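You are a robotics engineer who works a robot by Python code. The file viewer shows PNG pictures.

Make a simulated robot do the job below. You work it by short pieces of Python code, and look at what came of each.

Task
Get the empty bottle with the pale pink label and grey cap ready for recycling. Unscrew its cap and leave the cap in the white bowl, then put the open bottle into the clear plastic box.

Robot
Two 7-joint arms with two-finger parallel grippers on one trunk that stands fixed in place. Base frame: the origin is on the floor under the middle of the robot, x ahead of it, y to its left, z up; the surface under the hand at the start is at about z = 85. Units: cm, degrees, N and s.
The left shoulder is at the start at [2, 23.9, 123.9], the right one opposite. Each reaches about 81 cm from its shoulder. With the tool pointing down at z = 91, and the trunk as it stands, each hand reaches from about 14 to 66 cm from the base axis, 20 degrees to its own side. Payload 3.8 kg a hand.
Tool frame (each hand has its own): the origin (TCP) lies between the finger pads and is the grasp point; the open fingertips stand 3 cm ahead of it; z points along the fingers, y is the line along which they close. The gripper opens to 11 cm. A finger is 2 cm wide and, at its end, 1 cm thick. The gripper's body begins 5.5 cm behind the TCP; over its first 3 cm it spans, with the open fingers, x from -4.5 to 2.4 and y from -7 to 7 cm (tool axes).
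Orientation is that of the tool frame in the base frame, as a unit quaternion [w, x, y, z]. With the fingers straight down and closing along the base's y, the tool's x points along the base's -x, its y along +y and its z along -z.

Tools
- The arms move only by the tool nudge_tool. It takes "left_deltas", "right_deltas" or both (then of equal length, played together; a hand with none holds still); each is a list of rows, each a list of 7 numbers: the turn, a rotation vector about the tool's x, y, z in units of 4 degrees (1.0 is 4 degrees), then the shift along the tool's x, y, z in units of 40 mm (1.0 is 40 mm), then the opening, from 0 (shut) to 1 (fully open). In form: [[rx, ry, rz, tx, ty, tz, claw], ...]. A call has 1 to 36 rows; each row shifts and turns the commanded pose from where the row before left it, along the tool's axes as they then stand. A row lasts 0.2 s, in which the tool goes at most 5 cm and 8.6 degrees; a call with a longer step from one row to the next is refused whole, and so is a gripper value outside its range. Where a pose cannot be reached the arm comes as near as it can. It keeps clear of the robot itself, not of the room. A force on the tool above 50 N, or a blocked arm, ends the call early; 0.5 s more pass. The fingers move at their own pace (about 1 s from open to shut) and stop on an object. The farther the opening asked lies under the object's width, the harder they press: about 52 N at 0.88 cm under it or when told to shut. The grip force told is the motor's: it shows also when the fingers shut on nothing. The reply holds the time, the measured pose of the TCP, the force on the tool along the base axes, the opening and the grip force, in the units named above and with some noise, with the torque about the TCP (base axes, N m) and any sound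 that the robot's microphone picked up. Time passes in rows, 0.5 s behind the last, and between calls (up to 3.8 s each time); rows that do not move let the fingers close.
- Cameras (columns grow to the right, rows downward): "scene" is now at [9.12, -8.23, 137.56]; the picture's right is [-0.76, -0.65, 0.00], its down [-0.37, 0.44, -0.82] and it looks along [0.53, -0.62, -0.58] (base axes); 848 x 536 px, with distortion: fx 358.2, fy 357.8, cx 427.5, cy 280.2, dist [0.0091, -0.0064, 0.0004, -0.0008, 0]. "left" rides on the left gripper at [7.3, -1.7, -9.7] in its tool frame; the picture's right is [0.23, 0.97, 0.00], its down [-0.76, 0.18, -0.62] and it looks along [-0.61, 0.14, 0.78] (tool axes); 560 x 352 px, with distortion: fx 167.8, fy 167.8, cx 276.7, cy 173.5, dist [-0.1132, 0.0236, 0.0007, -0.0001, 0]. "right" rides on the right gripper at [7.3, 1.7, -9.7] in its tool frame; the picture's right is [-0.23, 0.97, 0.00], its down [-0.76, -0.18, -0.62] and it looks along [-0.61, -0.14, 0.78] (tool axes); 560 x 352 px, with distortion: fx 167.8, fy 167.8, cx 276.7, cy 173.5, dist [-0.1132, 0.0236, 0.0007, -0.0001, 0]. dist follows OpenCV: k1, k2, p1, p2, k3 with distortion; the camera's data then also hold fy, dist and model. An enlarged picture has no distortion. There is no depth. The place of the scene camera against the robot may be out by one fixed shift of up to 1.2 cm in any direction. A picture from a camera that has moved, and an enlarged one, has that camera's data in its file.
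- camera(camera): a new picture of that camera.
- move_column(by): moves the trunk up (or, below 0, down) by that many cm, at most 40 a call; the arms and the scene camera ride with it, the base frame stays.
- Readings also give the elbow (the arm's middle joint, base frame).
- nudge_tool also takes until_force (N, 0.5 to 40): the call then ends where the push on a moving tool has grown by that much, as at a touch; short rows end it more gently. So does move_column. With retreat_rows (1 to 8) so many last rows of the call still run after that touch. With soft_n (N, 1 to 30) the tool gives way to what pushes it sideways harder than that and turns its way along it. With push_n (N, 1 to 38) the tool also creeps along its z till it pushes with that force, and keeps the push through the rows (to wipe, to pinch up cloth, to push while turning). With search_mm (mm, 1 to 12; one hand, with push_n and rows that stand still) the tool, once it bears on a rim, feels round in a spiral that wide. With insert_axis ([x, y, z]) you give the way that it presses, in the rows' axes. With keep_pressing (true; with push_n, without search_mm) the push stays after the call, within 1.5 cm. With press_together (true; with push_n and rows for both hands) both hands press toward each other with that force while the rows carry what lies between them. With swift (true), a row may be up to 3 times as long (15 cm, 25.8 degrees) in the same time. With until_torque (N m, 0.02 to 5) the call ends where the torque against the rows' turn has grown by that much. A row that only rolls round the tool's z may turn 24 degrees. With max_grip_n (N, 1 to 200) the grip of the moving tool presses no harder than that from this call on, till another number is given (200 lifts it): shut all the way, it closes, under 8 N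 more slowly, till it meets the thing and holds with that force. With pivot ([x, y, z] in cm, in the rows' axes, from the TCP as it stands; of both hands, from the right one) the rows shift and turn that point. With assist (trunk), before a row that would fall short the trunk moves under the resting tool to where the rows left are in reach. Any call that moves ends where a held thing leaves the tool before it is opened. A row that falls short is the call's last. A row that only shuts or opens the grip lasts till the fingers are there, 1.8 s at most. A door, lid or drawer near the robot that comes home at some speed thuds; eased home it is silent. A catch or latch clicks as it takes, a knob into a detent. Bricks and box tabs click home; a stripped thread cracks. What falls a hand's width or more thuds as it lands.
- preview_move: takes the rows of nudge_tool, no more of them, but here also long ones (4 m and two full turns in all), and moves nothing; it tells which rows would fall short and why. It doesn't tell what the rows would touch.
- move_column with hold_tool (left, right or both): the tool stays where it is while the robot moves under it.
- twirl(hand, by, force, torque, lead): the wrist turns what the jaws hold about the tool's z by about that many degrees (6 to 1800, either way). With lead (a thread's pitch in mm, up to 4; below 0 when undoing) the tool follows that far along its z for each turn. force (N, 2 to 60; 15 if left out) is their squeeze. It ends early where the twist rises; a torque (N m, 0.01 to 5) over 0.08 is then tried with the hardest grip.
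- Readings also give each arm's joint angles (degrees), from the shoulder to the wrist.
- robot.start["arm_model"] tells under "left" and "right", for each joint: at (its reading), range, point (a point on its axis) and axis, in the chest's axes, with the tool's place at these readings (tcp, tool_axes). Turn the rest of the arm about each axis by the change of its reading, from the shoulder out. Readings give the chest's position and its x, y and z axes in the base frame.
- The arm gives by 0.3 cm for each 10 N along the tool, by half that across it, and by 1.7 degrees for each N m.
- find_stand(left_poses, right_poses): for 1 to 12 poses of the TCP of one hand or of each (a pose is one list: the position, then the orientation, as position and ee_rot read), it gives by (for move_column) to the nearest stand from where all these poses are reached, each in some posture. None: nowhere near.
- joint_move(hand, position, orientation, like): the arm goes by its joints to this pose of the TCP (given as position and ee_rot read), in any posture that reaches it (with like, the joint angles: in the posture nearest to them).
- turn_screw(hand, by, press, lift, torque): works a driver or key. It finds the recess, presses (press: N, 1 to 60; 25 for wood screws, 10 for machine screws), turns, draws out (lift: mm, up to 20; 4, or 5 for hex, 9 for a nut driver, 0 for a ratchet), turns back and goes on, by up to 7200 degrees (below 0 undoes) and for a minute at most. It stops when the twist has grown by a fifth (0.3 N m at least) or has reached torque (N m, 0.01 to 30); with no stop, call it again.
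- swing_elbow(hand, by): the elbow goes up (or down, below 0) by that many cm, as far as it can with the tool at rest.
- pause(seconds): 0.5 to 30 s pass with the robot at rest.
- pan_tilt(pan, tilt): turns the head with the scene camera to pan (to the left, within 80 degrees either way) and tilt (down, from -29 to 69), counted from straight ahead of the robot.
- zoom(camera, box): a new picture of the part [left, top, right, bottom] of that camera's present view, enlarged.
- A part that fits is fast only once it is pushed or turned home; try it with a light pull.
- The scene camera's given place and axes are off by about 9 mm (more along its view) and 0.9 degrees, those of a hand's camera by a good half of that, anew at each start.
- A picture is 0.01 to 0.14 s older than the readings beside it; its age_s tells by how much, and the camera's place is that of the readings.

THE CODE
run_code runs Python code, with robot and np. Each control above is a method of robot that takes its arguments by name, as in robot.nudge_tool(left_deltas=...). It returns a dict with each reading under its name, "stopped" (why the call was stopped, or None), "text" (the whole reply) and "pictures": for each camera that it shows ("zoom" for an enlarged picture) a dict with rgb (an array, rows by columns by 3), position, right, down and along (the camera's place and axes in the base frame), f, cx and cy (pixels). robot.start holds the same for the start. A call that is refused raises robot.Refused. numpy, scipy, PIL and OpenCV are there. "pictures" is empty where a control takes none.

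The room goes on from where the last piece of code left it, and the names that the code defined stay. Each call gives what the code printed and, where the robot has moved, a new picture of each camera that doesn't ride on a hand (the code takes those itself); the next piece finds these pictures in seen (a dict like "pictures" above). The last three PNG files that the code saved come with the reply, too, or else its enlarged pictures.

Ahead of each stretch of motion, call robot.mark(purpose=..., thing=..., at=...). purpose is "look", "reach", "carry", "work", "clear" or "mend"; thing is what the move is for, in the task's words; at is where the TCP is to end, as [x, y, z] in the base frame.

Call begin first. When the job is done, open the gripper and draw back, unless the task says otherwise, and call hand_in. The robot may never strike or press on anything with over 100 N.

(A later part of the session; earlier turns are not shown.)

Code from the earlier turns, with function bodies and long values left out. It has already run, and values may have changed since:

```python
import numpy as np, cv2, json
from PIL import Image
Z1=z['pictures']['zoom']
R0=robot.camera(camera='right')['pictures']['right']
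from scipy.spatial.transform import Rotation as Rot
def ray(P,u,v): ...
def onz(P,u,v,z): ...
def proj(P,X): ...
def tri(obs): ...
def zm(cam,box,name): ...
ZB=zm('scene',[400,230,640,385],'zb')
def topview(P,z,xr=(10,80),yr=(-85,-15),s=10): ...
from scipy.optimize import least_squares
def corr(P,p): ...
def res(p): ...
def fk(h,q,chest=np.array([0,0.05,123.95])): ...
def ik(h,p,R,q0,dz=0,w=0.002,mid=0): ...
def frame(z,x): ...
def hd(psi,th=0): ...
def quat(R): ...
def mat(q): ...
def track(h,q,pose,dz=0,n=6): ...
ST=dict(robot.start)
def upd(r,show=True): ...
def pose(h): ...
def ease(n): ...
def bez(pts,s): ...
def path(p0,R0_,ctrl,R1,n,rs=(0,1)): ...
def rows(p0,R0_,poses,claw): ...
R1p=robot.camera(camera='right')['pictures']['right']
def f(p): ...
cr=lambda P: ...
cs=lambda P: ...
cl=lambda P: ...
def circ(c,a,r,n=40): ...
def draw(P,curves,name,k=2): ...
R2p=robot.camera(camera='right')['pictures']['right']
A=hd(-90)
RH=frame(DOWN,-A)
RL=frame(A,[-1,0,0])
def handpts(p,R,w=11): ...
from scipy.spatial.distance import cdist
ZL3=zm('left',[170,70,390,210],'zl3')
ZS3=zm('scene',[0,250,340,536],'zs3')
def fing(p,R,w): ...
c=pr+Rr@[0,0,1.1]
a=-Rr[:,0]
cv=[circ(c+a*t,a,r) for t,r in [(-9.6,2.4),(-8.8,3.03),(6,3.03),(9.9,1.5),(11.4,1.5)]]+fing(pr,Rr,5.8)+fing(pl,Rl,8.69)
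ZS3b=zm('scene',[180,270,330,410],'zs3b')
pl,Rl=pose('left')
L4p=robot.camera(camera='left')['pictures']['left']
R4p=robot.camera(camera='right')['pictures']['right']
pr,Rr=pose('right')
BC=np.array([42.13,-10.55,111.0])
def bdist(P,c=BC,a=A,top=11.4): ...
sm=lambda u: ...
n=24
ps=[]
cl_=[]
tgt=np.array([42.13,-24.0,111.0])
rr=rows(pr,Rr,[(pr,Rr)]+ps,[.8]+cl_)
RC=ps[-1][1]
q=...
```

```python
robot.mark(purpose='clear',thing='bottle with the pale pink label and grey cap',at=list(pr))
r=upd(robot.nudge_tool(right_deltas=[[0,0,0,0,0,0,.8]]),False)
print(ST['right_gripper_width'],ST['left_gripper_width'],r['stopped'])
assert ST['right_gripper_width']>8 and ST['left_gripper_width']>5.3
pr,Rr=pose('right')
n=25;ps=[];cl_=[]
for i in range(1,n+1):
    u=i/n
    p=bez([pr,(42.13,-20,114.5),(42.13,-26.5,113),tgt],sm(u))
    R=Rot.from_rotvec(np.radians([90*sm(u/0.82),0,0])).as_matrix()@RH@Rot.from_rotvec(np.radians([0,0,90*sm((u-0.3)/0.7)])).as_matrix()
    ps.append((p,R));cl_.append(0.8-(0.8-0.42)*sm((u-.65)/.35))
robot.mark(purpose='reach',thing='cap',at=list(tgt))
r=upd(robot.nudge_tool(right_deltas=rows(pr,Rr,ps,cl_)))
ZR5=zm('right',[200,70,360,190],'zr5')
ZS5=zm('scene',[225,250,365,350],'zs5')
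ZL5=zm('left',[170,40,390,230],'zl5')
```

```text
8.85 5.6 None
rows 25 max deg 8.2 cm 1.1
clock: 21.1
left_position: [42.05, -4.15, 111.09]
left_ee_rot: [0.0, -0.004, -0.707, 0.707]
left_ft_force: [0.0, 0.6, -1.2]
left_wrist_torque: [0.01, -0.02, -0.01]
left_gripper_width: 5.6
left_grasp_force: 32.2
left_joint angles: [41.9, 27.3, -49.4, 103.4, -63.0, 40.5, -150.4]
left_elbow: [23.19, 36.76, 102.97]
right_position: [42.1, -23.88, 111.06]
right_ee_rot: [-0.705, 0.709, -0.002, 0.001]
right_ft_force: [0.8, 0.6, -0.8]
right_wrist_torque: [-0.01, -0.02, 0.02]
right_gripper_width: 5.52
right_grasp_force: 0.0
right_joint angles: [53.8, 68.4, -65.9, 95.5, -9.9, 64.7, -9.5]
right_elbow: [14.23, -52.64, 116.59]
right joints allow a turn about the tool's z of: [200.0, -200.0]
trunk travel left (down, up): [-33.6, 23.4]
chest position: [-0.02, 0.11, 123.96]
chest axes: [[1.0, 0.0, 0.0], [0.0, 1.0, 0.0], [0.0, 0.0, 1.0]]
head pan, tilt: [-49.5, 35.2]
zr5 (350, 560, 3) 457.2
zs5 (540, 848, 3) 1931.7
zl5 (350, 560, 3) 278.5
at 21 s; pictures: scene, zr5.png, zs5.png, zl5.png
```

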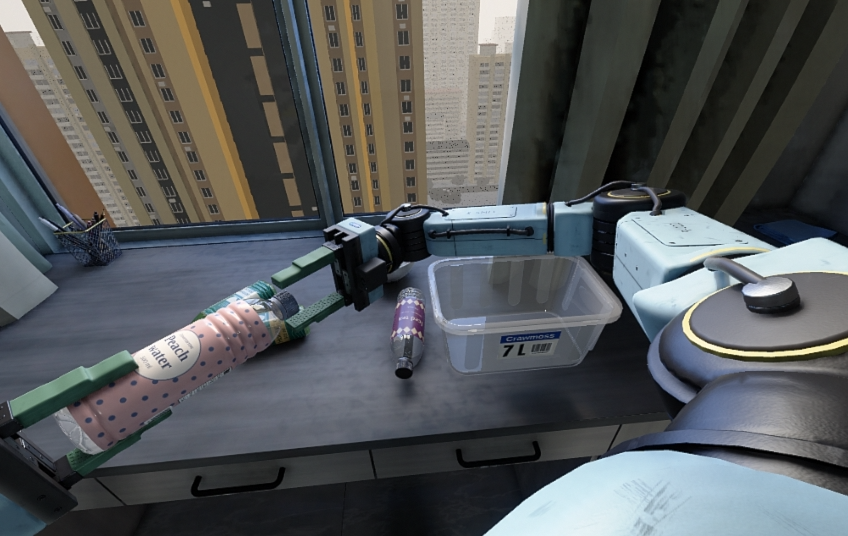

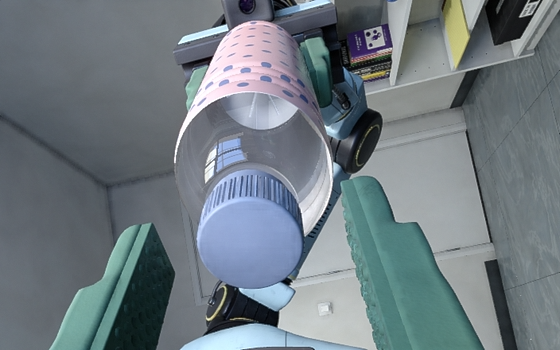

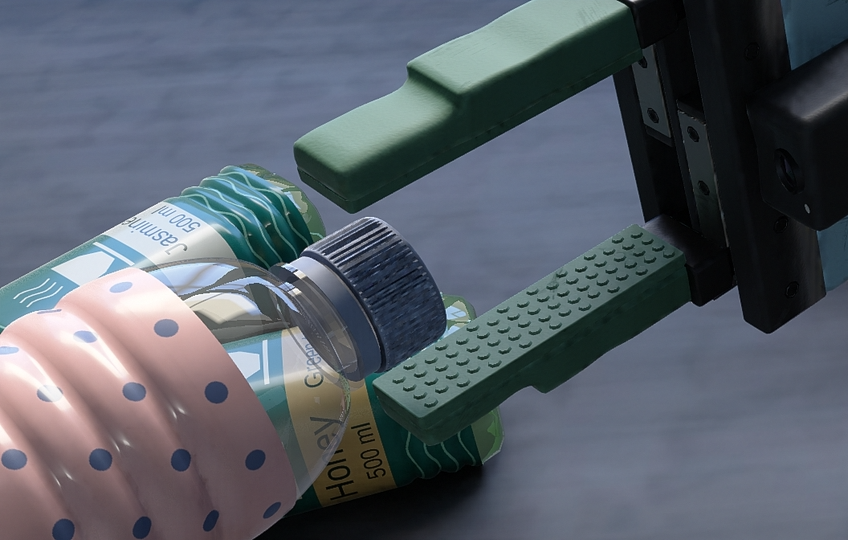

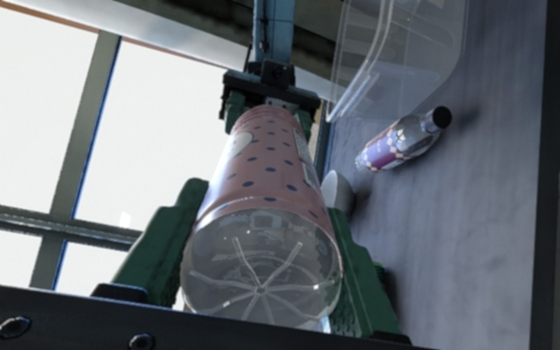

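```python
pr,Rr=pose('right');w=5.52
tips=np.array([[1,-w/2,3],[-1,-w/2,3],[1,w/2,3],[-1,w/2,3]])@Rr.T+pr
oS=np.array([(301,178),(354,213),(373,381),(421,420)]);oR=np.array([(152,222),(175,272),(341,181),(345,232)])
PS=cs(ZS5);PR=cr(ZR5)
dS=oS-proj(PS,tips);dR=oR-proj(PR,tips);print(dS,dR)
PS['cx']+=dS[:,0].mean();PS['cy']+=dS[:,1].mean();PR['cx']+=dR[:,0].mean();PR['cy']+=dR[:,1].mean()
X,e=tri([(PS,408,277),(PR,249,242)]);print(X,e,Rr.T@(X-pr))
a=np.array([0,-1.,0])
cv=[circ(X,a,1.45),circ(X-a*1.25,a,1.5),circ(X-a*1.8,a,1.6)]+fing(pr,Rr,w)
draw(PS,cv,'o1',1.5);draw(PR,cv,'o2')
```

```text
[[ -3.28  -8.71]
 [ -2.32 -11.03]
 [  2.73   0.91]
 [  1.05   0.68]] [[ 1.3   6.75]
 [ 1.29  3.8 ]
 [10.89  4.59]
 [ 5.8  -3.42]]
[ 42.24 -22.   110.99] [0.06, 0.06] [0.13 0.06 1.88]
at 21 s; pictures: o1.png, o2.png
```

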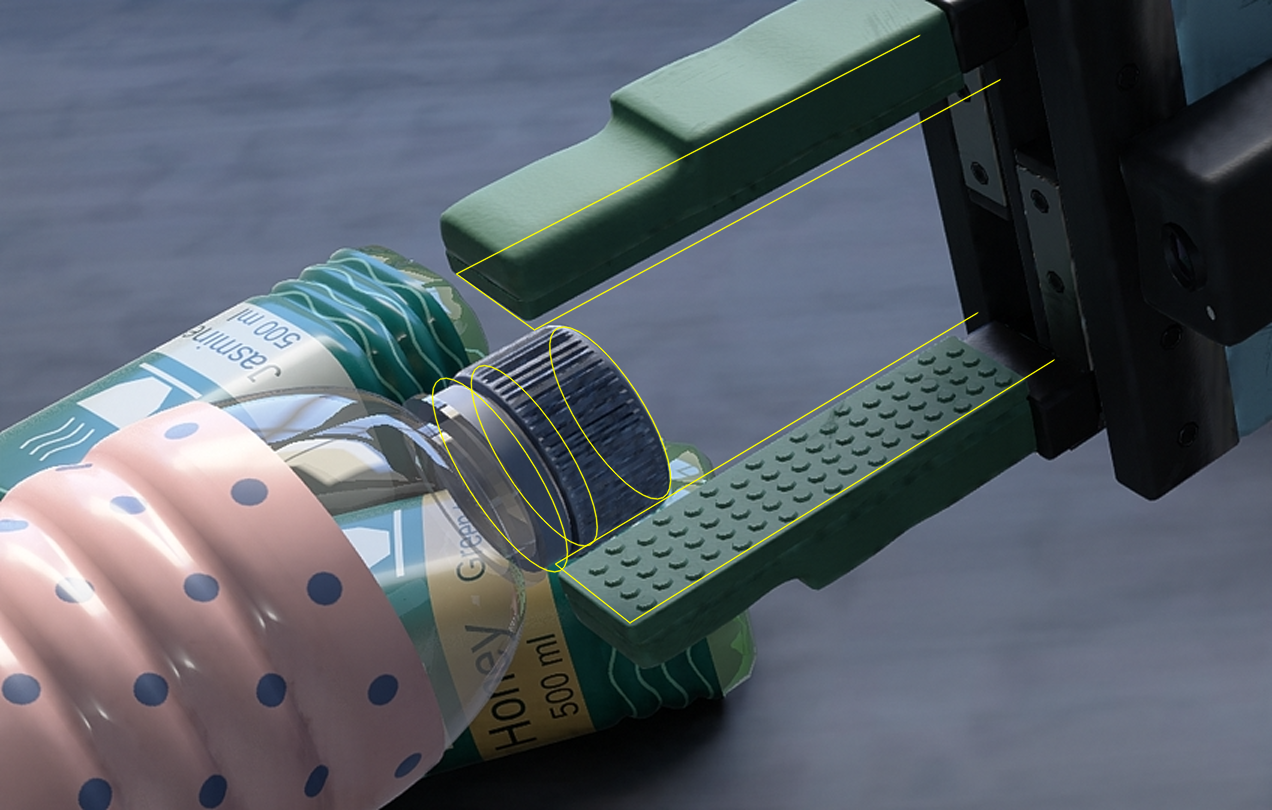

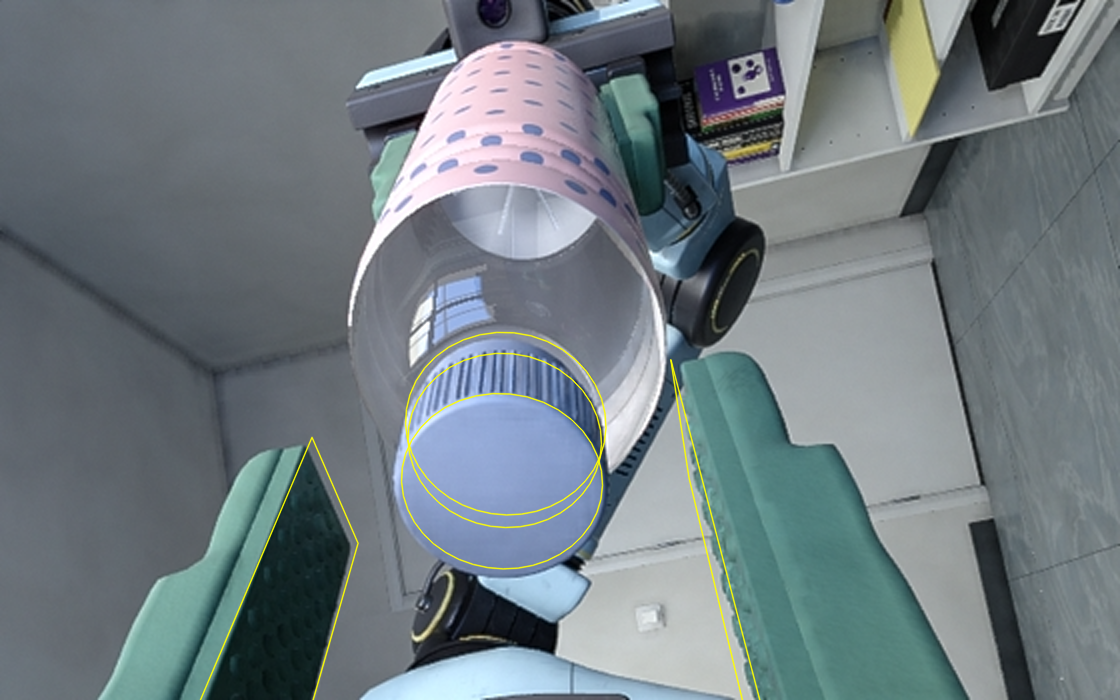

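```python
robot.mark(purpose='work',thing='cap',at=[42.15,-24.3,111.05])
r=upd(robot.nudge_tool(right_deltas=[[0,0,0,0.06/4,0,0.05/4,0]],max_grip_n=60))
ZS6=zm('scene',[225,250,365,350],'zs6')
assert 2.4<ST['right_gripper_width']<3.3
r=upd(robot.twirl(hand='right',by=-360,force=40,torque=2.0,lead=-3))
ZR7=zm('right',[200,70,360,190],'zr7')
ZS7=zm('scene',[225,250,365,350],'zs7')
```

```text
clock: 21.9
left_position: [42.04, -4.15, 111.09]
left_ee_rot: [0.0, -0.004, -0.707, 0.707]
left_ft_force: [-0.1, -0.3, -0.3]
left_wrist_torque: [0.04, 0.01, -0.01]
left_gripper_width: 5.6
left_grasp_force: 31.5
left_joint angles: [41.9, 27.3, -49.4, 103.4, -63.0, 40.5, -150.4]
left_elbow: [23.19, 36.76, 102.97]
right_position: [42.12, -23.9, 111.03]
right_ee_rot: [-0.706, 0.708, -0.002, 0.001]
right_ft_force: [0.2, -0.5, -0.7]
right_wrist_torque: [-0.04, -0.02, 0.02]
right_gripper_width: 2.94
right_grasp_force: 52.2
right_joint angles: [53.7, 68.3, -65.9, 95.4, -9.8, 64.7, -9.5]
right_elbow: [14.31, -53.03, 116.45]
right joints allow a turn about the tool's z of: [200.0, -200.0]
trunk travel left (down, up): [-33.6, 23.4]
chest position: [-0.02, 0.11, 123.95]
chest axes: [[1.0, 0.0, 0.0], [0.0, 1.0, 0.0], [0.0, 0.0, 1.0]]
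head pan, tilt: [-49.5, 35.2]
zs6 (540, 848, 3) 1931.7
clock: 38.9
left_position: [41.91, -4.39, 111.03]
left_ee_rot: [0.003, -0.006, -0.706, 0.708]
left_ft_force: [0.3, 0.1, -0.3]
left_mean force: [0.58, -0.22, 0.04]
left_wrist_torque: [0.02, 0.01, -0.01]
left_gripper_width: 5.6
left_grasp_force: 31.9
left_joint angles: [42.0, 26.8, -49.5, 103.0, -62.9, 40.8, -150.7]
left_elbow: [23.21, 36.41, 103.44]
right_position: [42.14, -24.28, 111.19]
right_ee_rot: [-0.005, -0.003, 0.711, 0.703]
right_ft_force: [-0.4, 0.3, 0.4]
right_mean force: [-0.75, 0.28, 0.1]
right_wrist_torque: [-0.02, 0.01, 0.02]
right_gripper_width: 4.55
right_grasp_force: 0.1
right_joint angles: [23.0, 46.8, -11.5, 94.3, -43.5, 79.8, -162.4]
right_elbow: [13.53, -46.95, 104.43]
trunk travel left (down, up): [-33.6, 23.4]
chest position: [-0.02, 0.11, 123.97]
chest axes: [[1.0, 0.0, 0.0], [0.0, 1.0, 0.0], [0.0, 0.0, 1.0]]
head pan, tilt: [-49.5, 35.2]
fingers rolled: -360.0
strokes: 3
zr7 (350, 560, 3) 457.2
zs7 (540, 848, 3) 1931.7
at 39 s; pictures: scene, zs6.png, zr7.png, zs7.png
```

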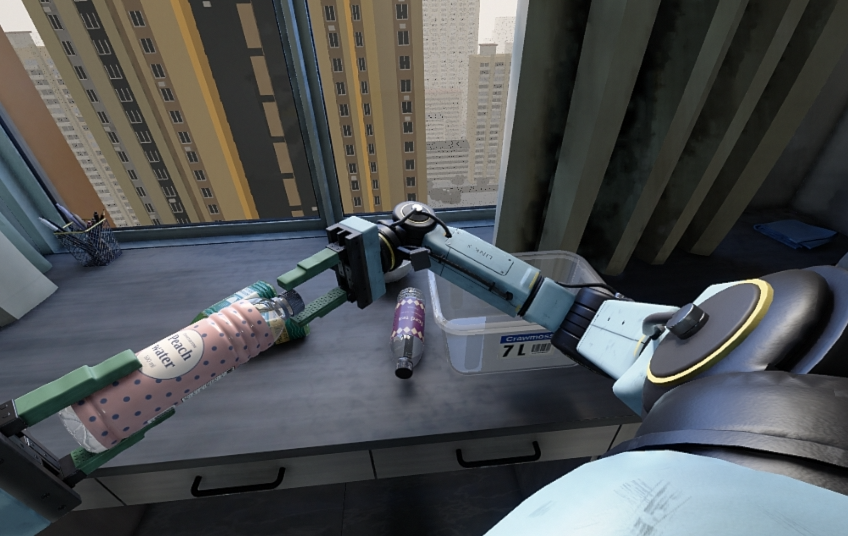

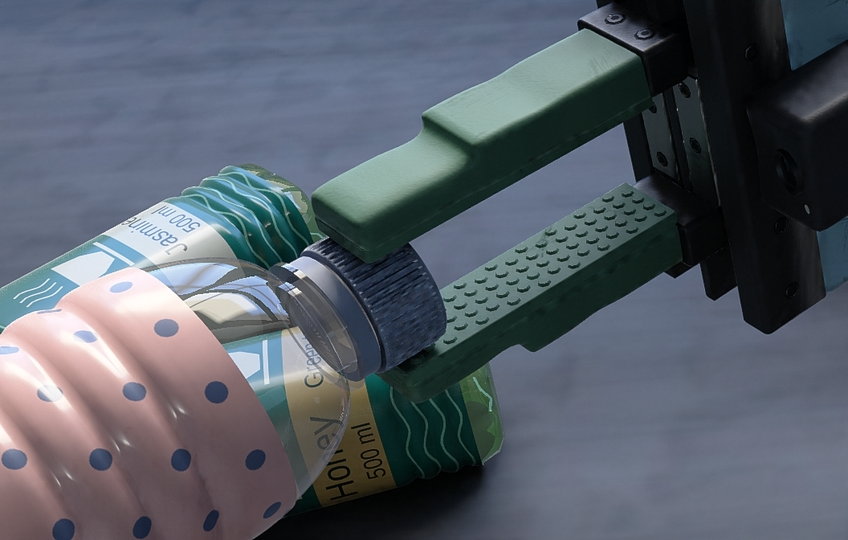

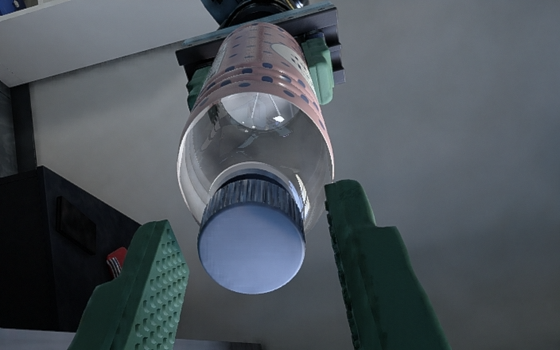

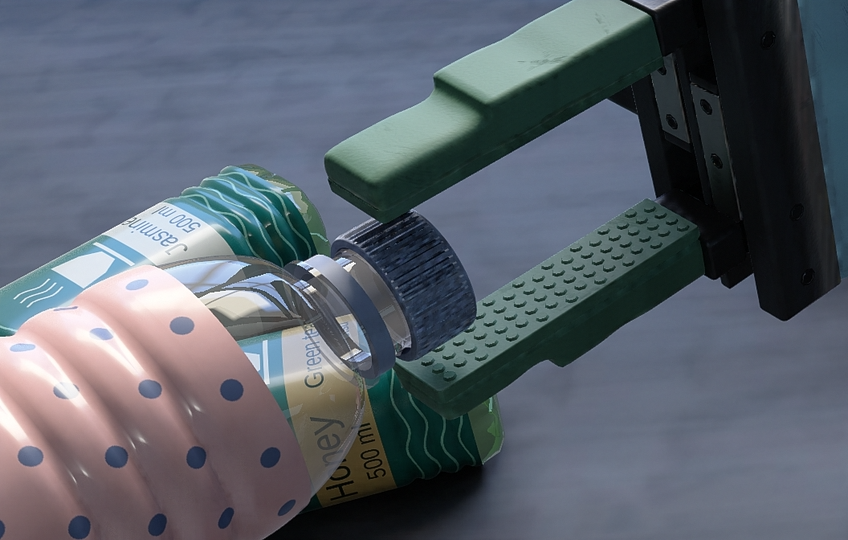

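```python
pr,Rr=pose('right');w=4.55+.2
tips=np.array([[-1,w/2,3],[1,w/2,3],[-1,-w/2,3],[1,-w/2,3]])@Rr.T+pr
oS=np.array([(331,188),(385,223),(392,362),(441,400)]);oR=np.array([(330,235),(325,185),(188,270),(167,220)])
PS=cs(ZS7);PR=cr(ZR7)
dS=oS-proj(PS,tips);dR=oR-proj(PR,tips);print(dS,dR)
PS['cx']+=dS[:,0].mean();PS['cy']+=dS[:,1].mean();PR['cx']+=dR[:,0].mean();PR['cy']+=dR[:,1].mean()
X,e=tri([(PS,439,268),(PR,251,248)]);print(X,e,Rr.T@(X-pr))
o,d=ray(PS,439,268);print(o+d*(42.1-o[0])/d[0])
cv=[circ(X,a,1.5),circ(X-a*1.25,a,1.5),circ(X-a*1.7,a,1.6)]+fing(pr,Rr,w)
draw(PS,cv,'o1',1.5);draw(PR,cv,'o2')
```

```text
[[ 7.22 -1.33]
 [ 7.87 -2.53]
 [11.39  6.69]
 [ 9.19  6.86]] [[-5.01 -1.61]
 [-0.69  6.58]
 [-5.31  5.37]
 [-5.14  8.43]]
[ 42.05 -22.53 111.2 ] [0.02, 0.02] [0.07 0.02 1.75]
[ 42.1  -22.55 111.14]
at 39 s; pictures: o1.png, o2.png
```

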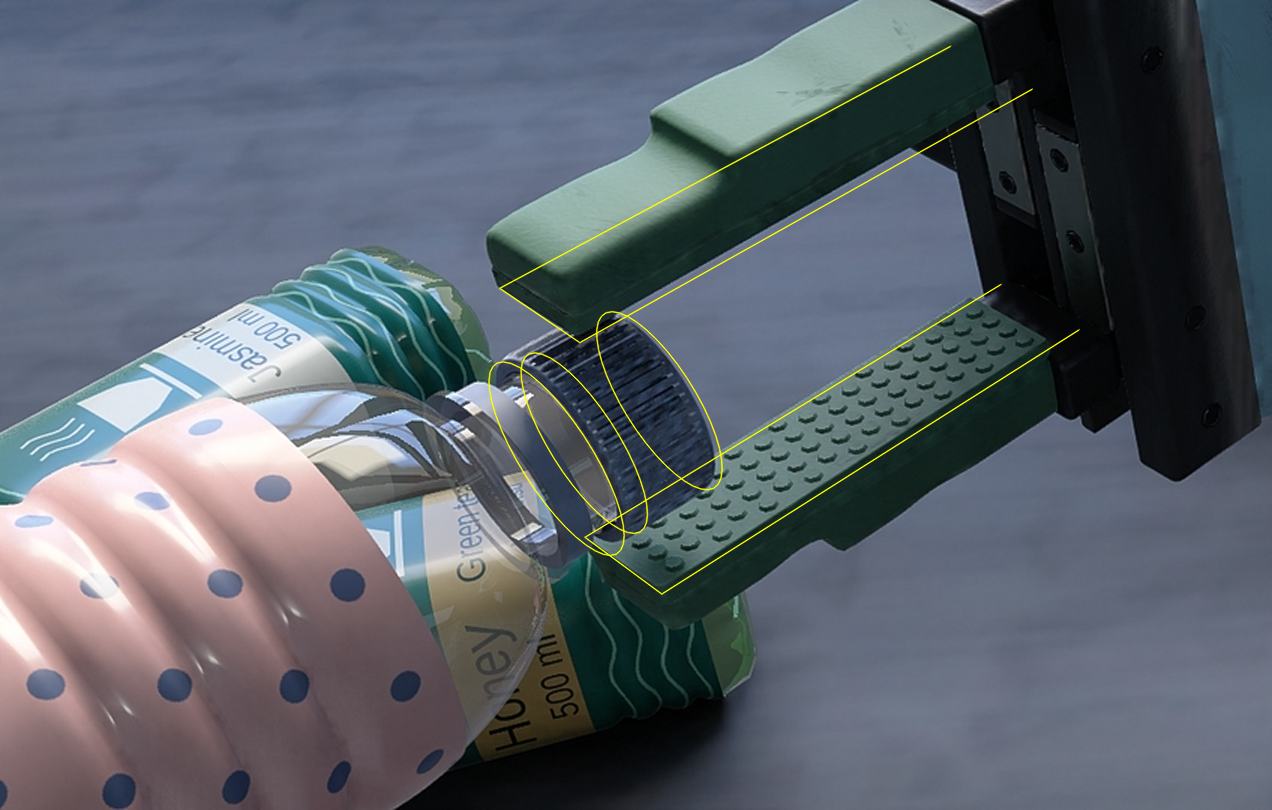

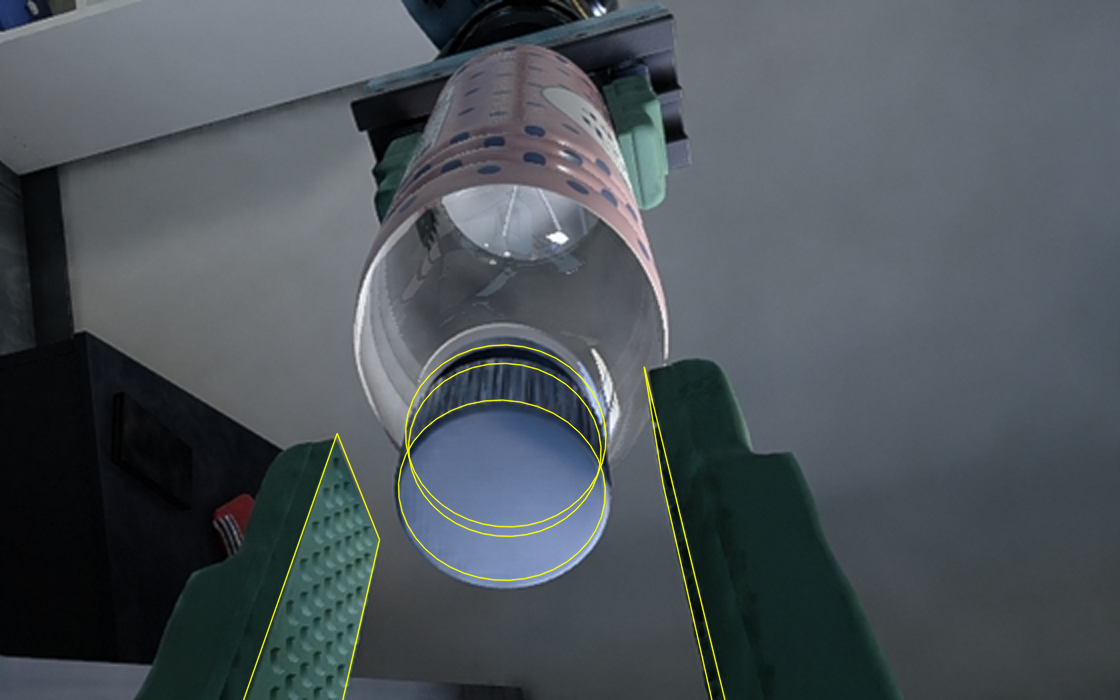

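```python
robot.mark(purpose='work',thing='cap',at=[42.1,-24.6,111.2])
rr=[[0,0,5.625,0,0,0,4.55/11]]*12
print(robot.preview_move(right_deltas=rr)['text'])
r=upd(robot.nudge_tool(right_deltas=rr))
ZS8=zm('scene',[225,250,365,350],'zs8')
ZR8=zm('right',[200,70,360,190],'zr8')
```

```text
every row is in reach
clock: 41.9
left_position: [41.91, -4.41, 111.03]
left_ee_rot: [0.003, -0.006, -0.706, 0.708]
left_ft_force: [-0.5, 0.2, 0.2]
left_wrist_torque: [-0.01, -0.02, 0.0]
left_gripper_width: 5.6
left_grasp_force: 31.9
left_joint angles: [42.0, 26.8, -49.5, 103.0, -62.9, 40.8, -150.6]
left_elbow: [23.21, 36.41, 103.44]
right_position: [42.0, -24.44, 111.22]
right_ee_rot: [-0.494, 0.504, -0.5, -0.502]
right_ft_force: [-0.1, 0.2, -0.3]
right_wrist_torque: [-0.01, 0.01, 0.0]
right_gripper_width: 4.55
right_grasp_force: 0.1
right_joint angles: [55.5, 68.7, -67.8, 94.4, -9.3, 66.5, 80.5]
right_elbow: [14.37, -52.77, 116.57]
right joints allow a turn about the tool's z of: [100.0, -290.0]
trunk travel left (down, up): [-33.6, 23.4]
chest position: [-0.02, 0.1, 123.95]
chest axes: [[1.0, 0.0, 0.0], [0.0, 1.0, 0.0], [0.0, 0.0, 1.0]]
head pan, tilt: [-49.5, 35.2]
zs8 (540, 848, 3) 1931.7
zr8 (350, 560, 3) 457.2
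at 42 s; pictures: scene, zs8.png, zr8.png
```

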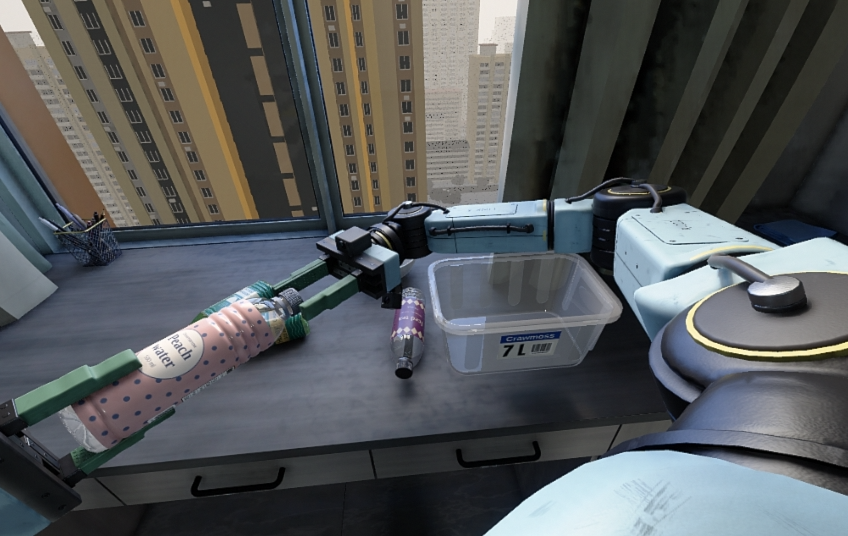

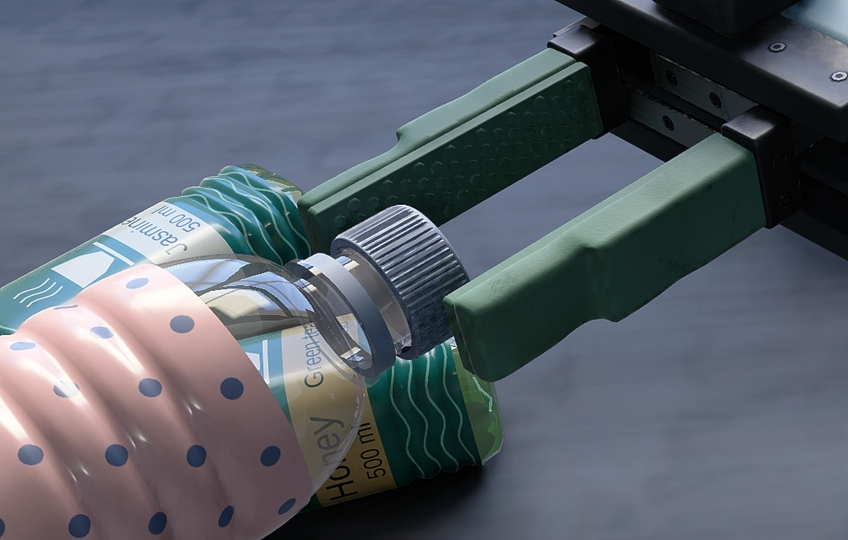

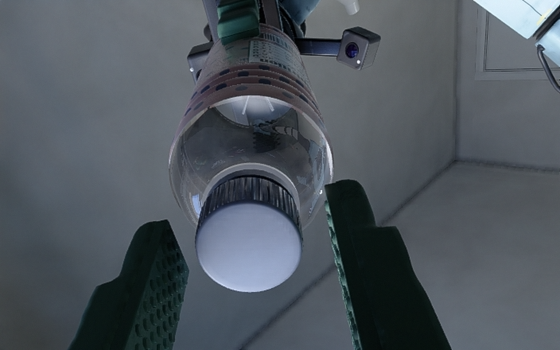

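```python
r=upd(robot.twirl(hand='right',by=-900,force=25,torque=1.0,lead=-3.2))
ZR9=zm('right',[200,70,360,190],'zr9')
ZS9=zm('scene',[225,250,365,350],'zs9')
```

```text
clock: 49.7
left_position: [41.91, -4.4, 111.03]
left_ee_rot: [0.003, -0.006, -0.706, 0.708]
left_ft_force: [0.7, -0.6, 0.0]
left_wrist_torque: [0.02, -0.01, 0.02]
left_gripper_width: 5.6
left_grasp_force: 31.8
left_joint angles: [42.0, 26.8, -49.5, 103.0, -62.9, 40.8, -150.6]
left_elbow: [23.21, 36.41, 103.44]
right_position: [42.06, -25.16, 111.06]
right_ee_rot: [-0.004, -0.004, 0.711, 0.703]
right_ft_force: [-0.2, -0.3, 0.5]
right_wrist_torque: [0.0, 0.05, -0.01]
right_gripper_width: 2.96
right_grasp_force: 25.2
right_joint angles: [21.8, 42.9, -5.8, 93.5, -47.5, 84.1, -159.5]
right_elbow: [13.77, -45.66, 102.76]
trunk travel left (down, up): [-33.6, 23.4]
chest position: [-0.02, 0.11, 123.95]
chest axes: [[1.0, 0.0, 0.0], [0.0, 1.0, 0.0], [0.0, 0.0, 1.0]]
head pan, tilt: [-49.5, 35.2]
fingers rolled: -270.0
strokes: 2
stopped: it has come off its thread and is still held
zr9 (350, 560, 3) 457.2
zs9 (540, 848, 3) 1931.7
at 50 s; pictures: scene, zr9.png, zs9.png
```

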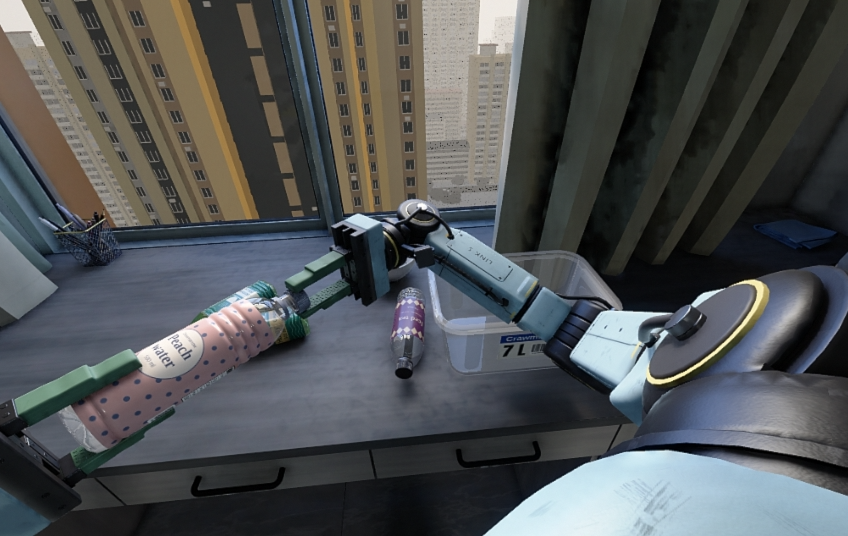

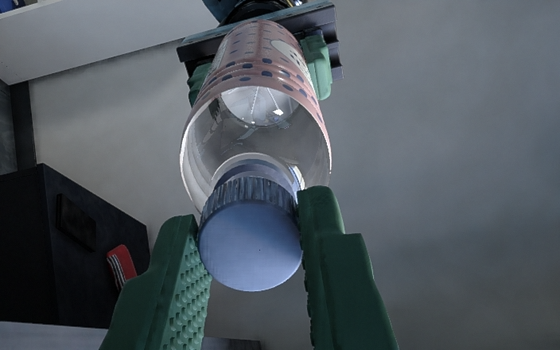

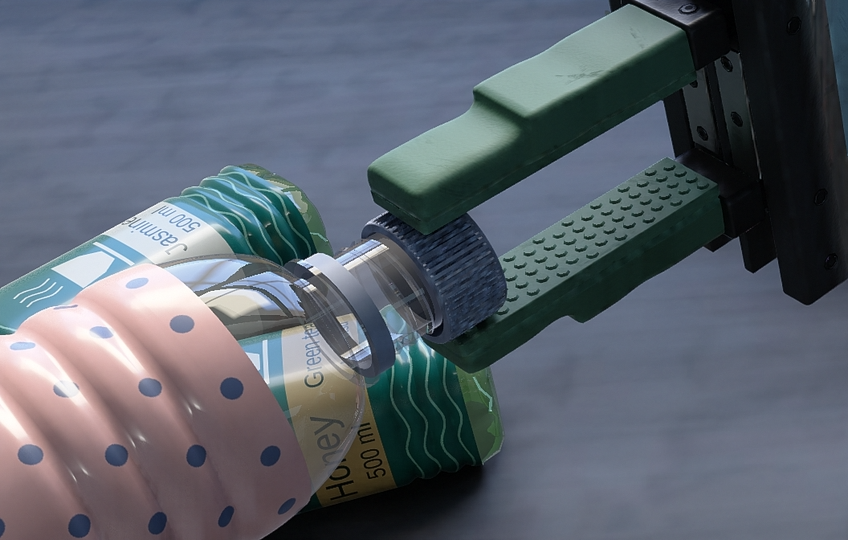

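```python
EB=[(cs(Z1),[(346,83),(540,69),(445,26.5),(445,128)]),
(cr(R0),[(213.8,190),(258.8,193),(236,174),(237.5,207.3)]),
(cl(ZL3),[(344,130),(325,205)])]
def f(p):
    o=[]
    for P,uv in EB:
        Cc=proj(P,circ(p[:3],np.array([0,0,1.]),p[3],2000))
        for u in uv:o.append(cv2.pointPolygonTest(Cc.astype(np.float32),(float(u[0]),float(u[1])),True)/P['f']*60)
    return o
s=least_squares(f,[63,-56.6,93,7.2],diff_step=1e-3);print(s.x,np.array(s.fun));BW=s.x
up=np.array([0,0,1.])
cv=[circ(BW[:3],up,BW[3]),circ(np.r_[BW[:2],85.8],up,2.9),circ(np.r_[BW[:2],85],up,3.2)]
draw(cs(Z1),cv,'o1',1.2);draw(cr(R0),cv,'o2',2.5);draw(cl(ZL3),cv,'o3',2)
```

```text
[ 64.53 -57.68  91.82   7.64] [ 0.02  0.28  0.14  0.06 -0.01  0.22 -0.28 -0.07 -0.06 -0.29]
at 50 s; pictures: o1.png, o2.png, o3.png
```

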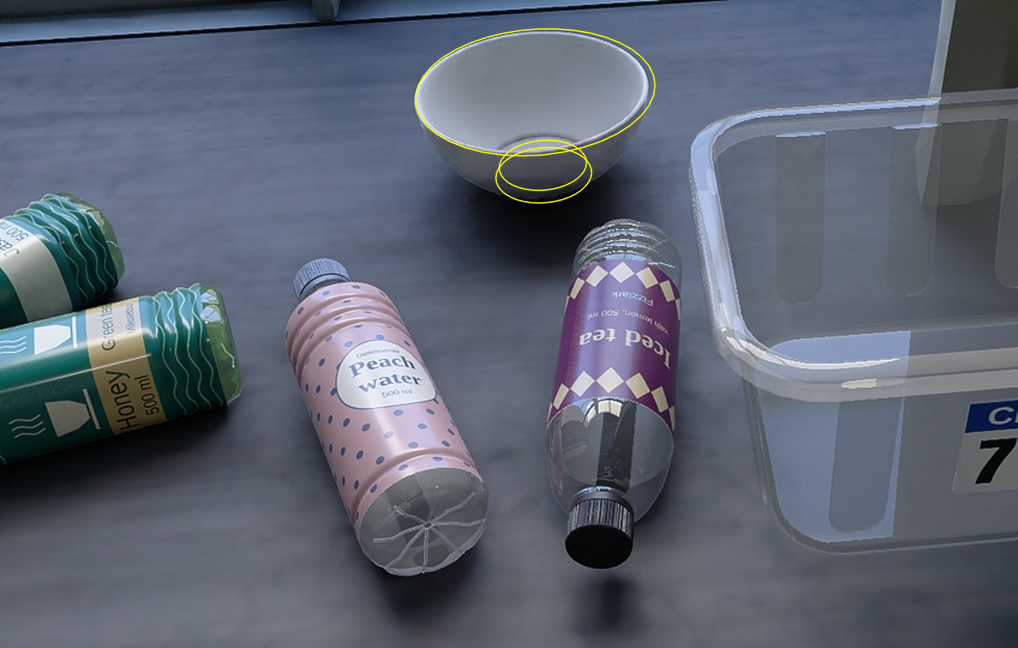

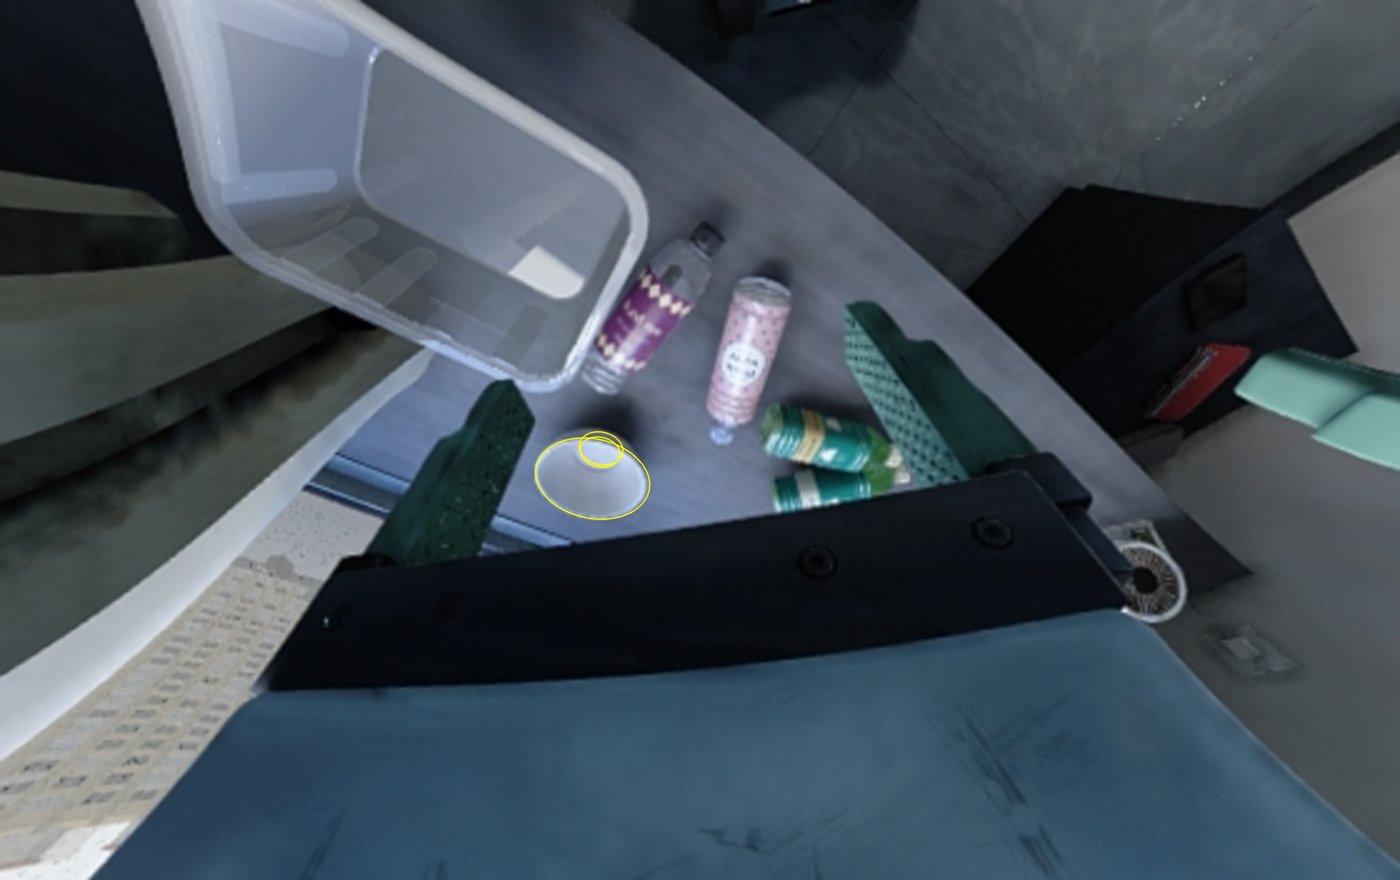

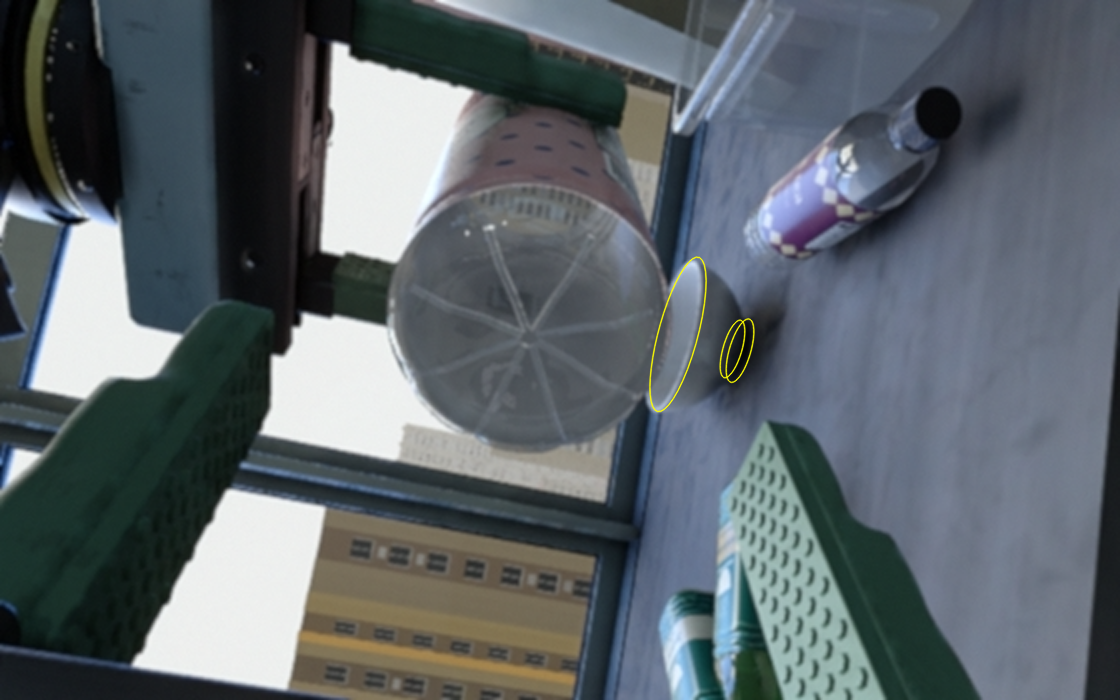

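```python
print('curtain',tri([(cr(R1p),109.3,204.8),(cr(R2p),71.3,242.3)]),tri([(cr(R1p),97.8,178.3),(cr(R2p),42.3,216.3),(cs(ZB),316,188)]))
print([onz(cs(ZB),u,v,86) for u,v in [(316,188),(380,175),(500,210),(550,200),(740,163)]])
pr,Rr=pose('right')
dB=hd(-28.5,-55);RB=frame(dB,hd(-28.5))
capT=np.array([64.4,-57.5,87.8])-0.8*hd(-28.5);TB=capT-2.5*dB;PB=TB+[0,0,9.5]-2.0*hd(-28.5)
def swingroll(R0_,R1,sign):
    ax=np.cross(R0_[:,2],R1[:,2]);ang=np.arctan2(np.linalg.norm(ax),R0_[:,2]@R1[:,2]);ax=ax/np.linalg.norm(ax)*ang
    M=(Rot.from_rotvec(ax).as_matrix()@R0_).T@R1;ro=np.arctan2(M[1,0],M[0,0])
    if ro*sign<0: ro+=sign*2*np.pi
    print('swing',np.degrees(ang),'roll',np.degrees(ro))
    return lambda s,t:Rot.from_rotvec(ax*s).as_matrix()@R0_@Rot.from_rotvec([0,0,ro*t]).as_matrix()
F=swingroll(Rr,RB,1)
def trap(u,k=0.12):
    u=np.clip(u,0,1);v=1/(1-k)
    return v*u*u/(2*k) if u<k else (1-v*(1-u)**2/(2*k) if u>1-k else v*(u-k/2))
ps=[(pr-Rr[:,2]*d,Rr) for d in (0.5,1.3)];p1=ps[-1][0]
for i in range(1,35):
    u=i/34
    ps.append((bez([p1,p1+[0,-11,0],(56,-51,107),PB],1-(1-u)**1.25),F(trap(u),trap(u))))
rr=rows(pr,Rr,ps,0)
q=np.array(ST['right_joint angles'])
for p,R in ps[2::3]+[(TB,RB)]:
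    q,e,pts=ik('right',p,R,q,mid=0.03);H=handpts(p,R,3);print(q.round(),round(e,2),'tcp',p,'elbow',pts[3],'wrist',pts[5],'low',H[H[:,2].argmin()],round(bdist(H),1))
print(robot.preview_move(right_deltas=rr)['text'])
print(robot.preview_move(right_deltas=rows(pr,Rr,ps[1::2]+[(TB,RB)],0))['text'])
```

```text
curtain (array([ 47.43, -78.75,  84.99]), [0.01, 0.01]) (array([ 42.74, -70.3 ,  85.48]), [0.2, 0.13, 0.09])
[array([ 42.35, -69.55,  86.  ]), array([ 39.7 , -73.68,  86.  ]), array([ 31.43, -75.3 ,  86.  ]), array([ 29.3 , -78.48,  86.  ]), array([ 20.79, -91.04,  86.  ])]
swing 105.66943860925328 roll 173.54970381541304
rows 36 max deg 6.8 cm 1.4
[  22.   45.   -4.   90.  -46.   87. -160.] 0.0 tcp [ 42.13 -27.68 111.06] elbow [ 13.4  -46.29 103.6 ] wrist [ 42.27 -46.67 111.4 ] low [ 46.58 -33.27 104.1 ] 2.7
[  23.   50.   -5.   87.  -47.   88. -151.] 0.0 tcp [ 42.88 -31.36 110.82] elbow [ 12.88 -48.48 105.99] wrist [ 41.9  -50.21 112.99] low [ 45.61 -37.86 103.76] 6.2
[  26.   57.   -9.   84.  -50.   86. -136.] 0.0 tcp [ 44.33 -35.02 110.32] elbow [ 12.41 -50.68 109.15] wrist [ 41.56 -53.11 115.4 ] low [ 43.95 -42.56 103.81] 9.7
[  31.   62.  -14.   81.  -55.   84. -119.] 0.0 tcp [ 46.26 -38.55 109.57] elbow [ 12.64 -51.84 111.67] wrist [ 41.79 -55.27 117.41] low [ 42.7  -46.28 104.37] 13.9
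[  37.   63.  -20.   77.  -62.   82. -102.] 0.0 tcp [ 48.48 -41.88 108.62] elbow [ 13.41 -52.23 113.38] wrist [ 42.47 -56.66 118.93] low [ 46.93 -40.05 104.81] 17.5
[ 43.  64. -25.  73. -71.  80. -84.] 0.0 tcp [ 50.82 -44.94 107.48] elbow [ 14.51 -52.14 114.43] wrist [ 43.46 -57.27 119.92] low [ 49.03 -42.82 103.94] 20.8
[ 48.  63. -30.  70. -81.  77. -65.] 0.0 tcp [ 53.12 -47.67 106.19] elbow [ 15.74 -51.76 115.03] wrist [ 44.68 -57.14 120.34] low [ 51.46 -45.12 102.88] 23.0
[ 52.  61. -34.  68. -92.  74. -45.] 0.0 tcp [ 55.27 -50.05 104.79] elbow [ 16.98 -51.18 115.23] wrist [ 46.03 -56.32 120.15] low [ 54.14 -47.07 101.61] 24.0
[  54.   59.  -37.   66. -104.   70.  -23.] 0.0 tcp [ 57.17 -52.03 103.32] elbow [ 18.18 -50.43 115.07] wrist [ 47.44 -54.9  119.38] low [ 56.9  -48.82 100.18] 25.6
[  55.   56.  -39.   65. -117.   68.    0.] 0.0 tcp [ 58.75 -53.6  101.83] elbow [ 19.36 -49.48 114.52] wrist [ 48.86 -52.98 118.04] low [ 59.56 -50.49  98.69] 24.8
[  55.   53.  -41.   64. -130.   67.   23.] 0.0 tcp [ 59.94 -54.77 100.43] elbow [ 20.53 -48.31 113.68] wrist [ 50.22 -50.83 116.27] low [ 61.85 -52.12  97.34] 24.0
[  55.   51.  -42.   61. -136.   65.   31.] 0.0 tcp [ 60.68 -55.48  99.35] elbow [ 21.37 -47.48 113.27] wrist [ 51.1  -50.28 114.91] low [ 63.   -53.1   96.32] 23.0
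[  56.   40.  -44.   37. -135.   49.   23.] 0.0 tcp [ 62.44 -56.43  89.85] elbow [ 24.66 -43.05 111.07] wrist [ 52.86 -51.23 105.41] low [ 64.76 -54.05  86.82] 24.3
every row is in reach
rows 19 max deg 13.6 cm 9.7
every row is in reach
at 50 s; pictures: scene
```

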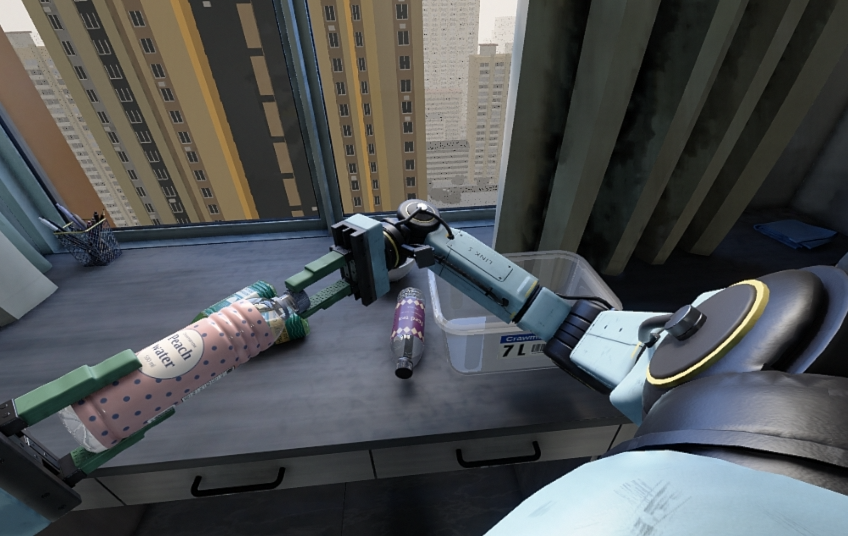

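```python
ps=[(pr-Rr[:,2]*d,Rr) for d in (0.5,1.4)];w1=ps[-1][0]-19*Rr[:,2];w2=PB-19*dB
N=30
for i in range(1,N+1):
    u=i/N;s_=trap(u);R=F(s_,s_);k=0.5*s_+0.5*(1-(1-u)**1.3)
    ps.append((bez([w1,w1+[0,-7,11],w2+[-4,-1,10],w2],k)+19*R[:,2],R))
rr=rows(pr,Rr,ps,0)
q=np.array(ST['right_joint angles']);mn=9
for p,R in ps[1::3]:
    q,e,pts=ik('right',p,R,q,mid=0.03);H=handpts(p,R,3);mn=min(mn,bdist(H));print(q.round(),'tcp',p,'elbow',pts[3],'wrist',pts[5],'low',H[H[:,2].argmin()],round(bdist(H),1))
pv=robot.preview_move(right_deltas=rr)['text'];print(pv)
assert pv.startswith('every row') and mn>1
robot.mark(purpose='carry',thing='cap',at=list(TB))
r=upd(robot.nudge_tool(right_deltas=rr))
R10=robot.camera(camera='right')['pictures']['right']
draw(cr(R10),[circ(BW[:3],up,BW[3]),circ(np.r_[BW[:2],86],up,2.9)],'r10')
ZS10=zm('scene',[300,170,500,320],'zs10')
```

```text
rows 32 max deg 7.7 cm 1.5
[  22.   44.   -5.   92.  -47.   86. -160.] tcp [ 42.08 -26.56 111.08] elbow [ 13.49 -45.89 103.22] wrist [ 42.29 -45.56 111.29] low [ 46.64 -32.09 104.14] 1.6
[  25.   48.   -6.   91.  -47.   85. -151.] tcp [ 43.05 -28.29 112.36] elbow [ 13.79 -47.52 105.29] wrist [ 42.4  -47.21 113.99] low [ 46.3  -34.54 105.29] 3.4
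[  30.   54.  -12.   89.  -52.   82. -131.] tcp [ 45.5  -30.73 112.07] elbow [ 14.15 -49.61 108.59] wrist [ 42.85 -48.9  116.97] low [ 45.34 -38.23 105.5 ] 6.0
[  36.   58.  -18.   86.  -59.   79. -110.] tcp [ 48.18 -33.42 111.16] elbow [ 14.78 -50.7  111.18] wrist [ 43.6  -50.03 119.17] low [ 44.41 -41.13 106.07] 9.2
[ 42.  60. -25.  83. -68.  77. -89.] tcp [ 50.87 -36.37 109.78] elbow [ 15.64 -51.06 112.95] wrist [ 44.57 -50.7  120.55] low [ 49.24 -34.5  106.02] 12.7
[ 48.  60. -30.  79. -79.  75. -68.] tcp [ 53.44 -39.59 108.07] elbow [ 16.63 -50.96 114.04] wrist [ 45.69 -51.01 121.13] low [ 51.65 -37.34 104.61] 16.8
[ 51.  59. -34.  76. -91.  73. -46.] tcp [ 55.76 -43.05 106.15] elbow [ 17.68 -50.56 114.58] wrist [ 46.9  -51.06 120.93] low [ 54.3  -40.29 102.92] 18.2
[  54.   57.  -38.   72. -103.   71.  -24.] tcp [ 57.73 -46.68 104.15] elbow [ 18.74 -49.94 114.66] wrist [ 48.15 -50.93 120.  ] low [ 57.07 -43.53 101.01] 21.2
[  55.   55.  -40.   68. -116.   69.   -2.] tcp [ 59.25 -50.39 102.18] elbow [ 19.79 -49.11 114.32] wrist [ 49.37 -50.7  118.41] low [ 59.76 -47.21  99.04] 22.5
[  55.   52.  -41.   63. -130.   67.   21.] tcp [ 60.27 -54.01 100.38] elbow [ 20.81 -48.1  113.68] wrist [ 50.51 -50.43 116.28] low [ 62.06 -51.29  97.28] 23.7
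[  55.   51.  -42.   61. -135.   65.   31.] tcp [ 60.68 -55.48  99.35] elbow [ 21.37 -47.49 113.3 ] wrist [ 51.1  -50.28 114.91] low [ 63.   -53.1   96.32] 23.0
every row is in reach
clock: 56.4
left_position: [41.91, -4.4, 111.03]
left_ee_rot: [0.003, -0.006, -0.706, 0.708]
left_ft_force: [-0.5, -0.2, -0.2]
left_wrist_torque: [0.04, -0.02, 0.02]
left_gripper_width: 5.6
left_grasp_force: 31.7
left_joint angles: [42.0, 26.8, -49.4, 103.0, -62.9, 40.8, -150.6]
left_elbow: [23.41, 36.2, 103.1]
right_position: [60.66, -55.54, 99.42]
right_ee_rot: [0.077, 0.923, -0.237, 0.293]
right_ft_force: [-0.1, 0.4, 0.2]
right_wrist_torque: [-0.01, -0.02, 0.01]
right_gripper_width: 2.92
right_grasp_force: 49.9
right_joint angles: [57.0, 51.9, -46.3, 61.3, -133.8, 64.1, 33.2]
right_elbow: [21.1, -47.66, 114.02]
right joints allow a turn about the tool's z of: [160.0, -210.0]
trunk travel left (down, up): [-33.6, 23.4]
chest position: [-0.02, 0.11, 123.95]
chest axes: [[1.0, 0.0, 0.0], [0.0, 1.0, 0.0], [0.0, 0.0, 1.0]]
head pan, tilt: [-49.5, 35.2]
zs10 (540, 848, 3) 1287.7
at 56 s; pictures: scene, r10.png, zs10.png
```

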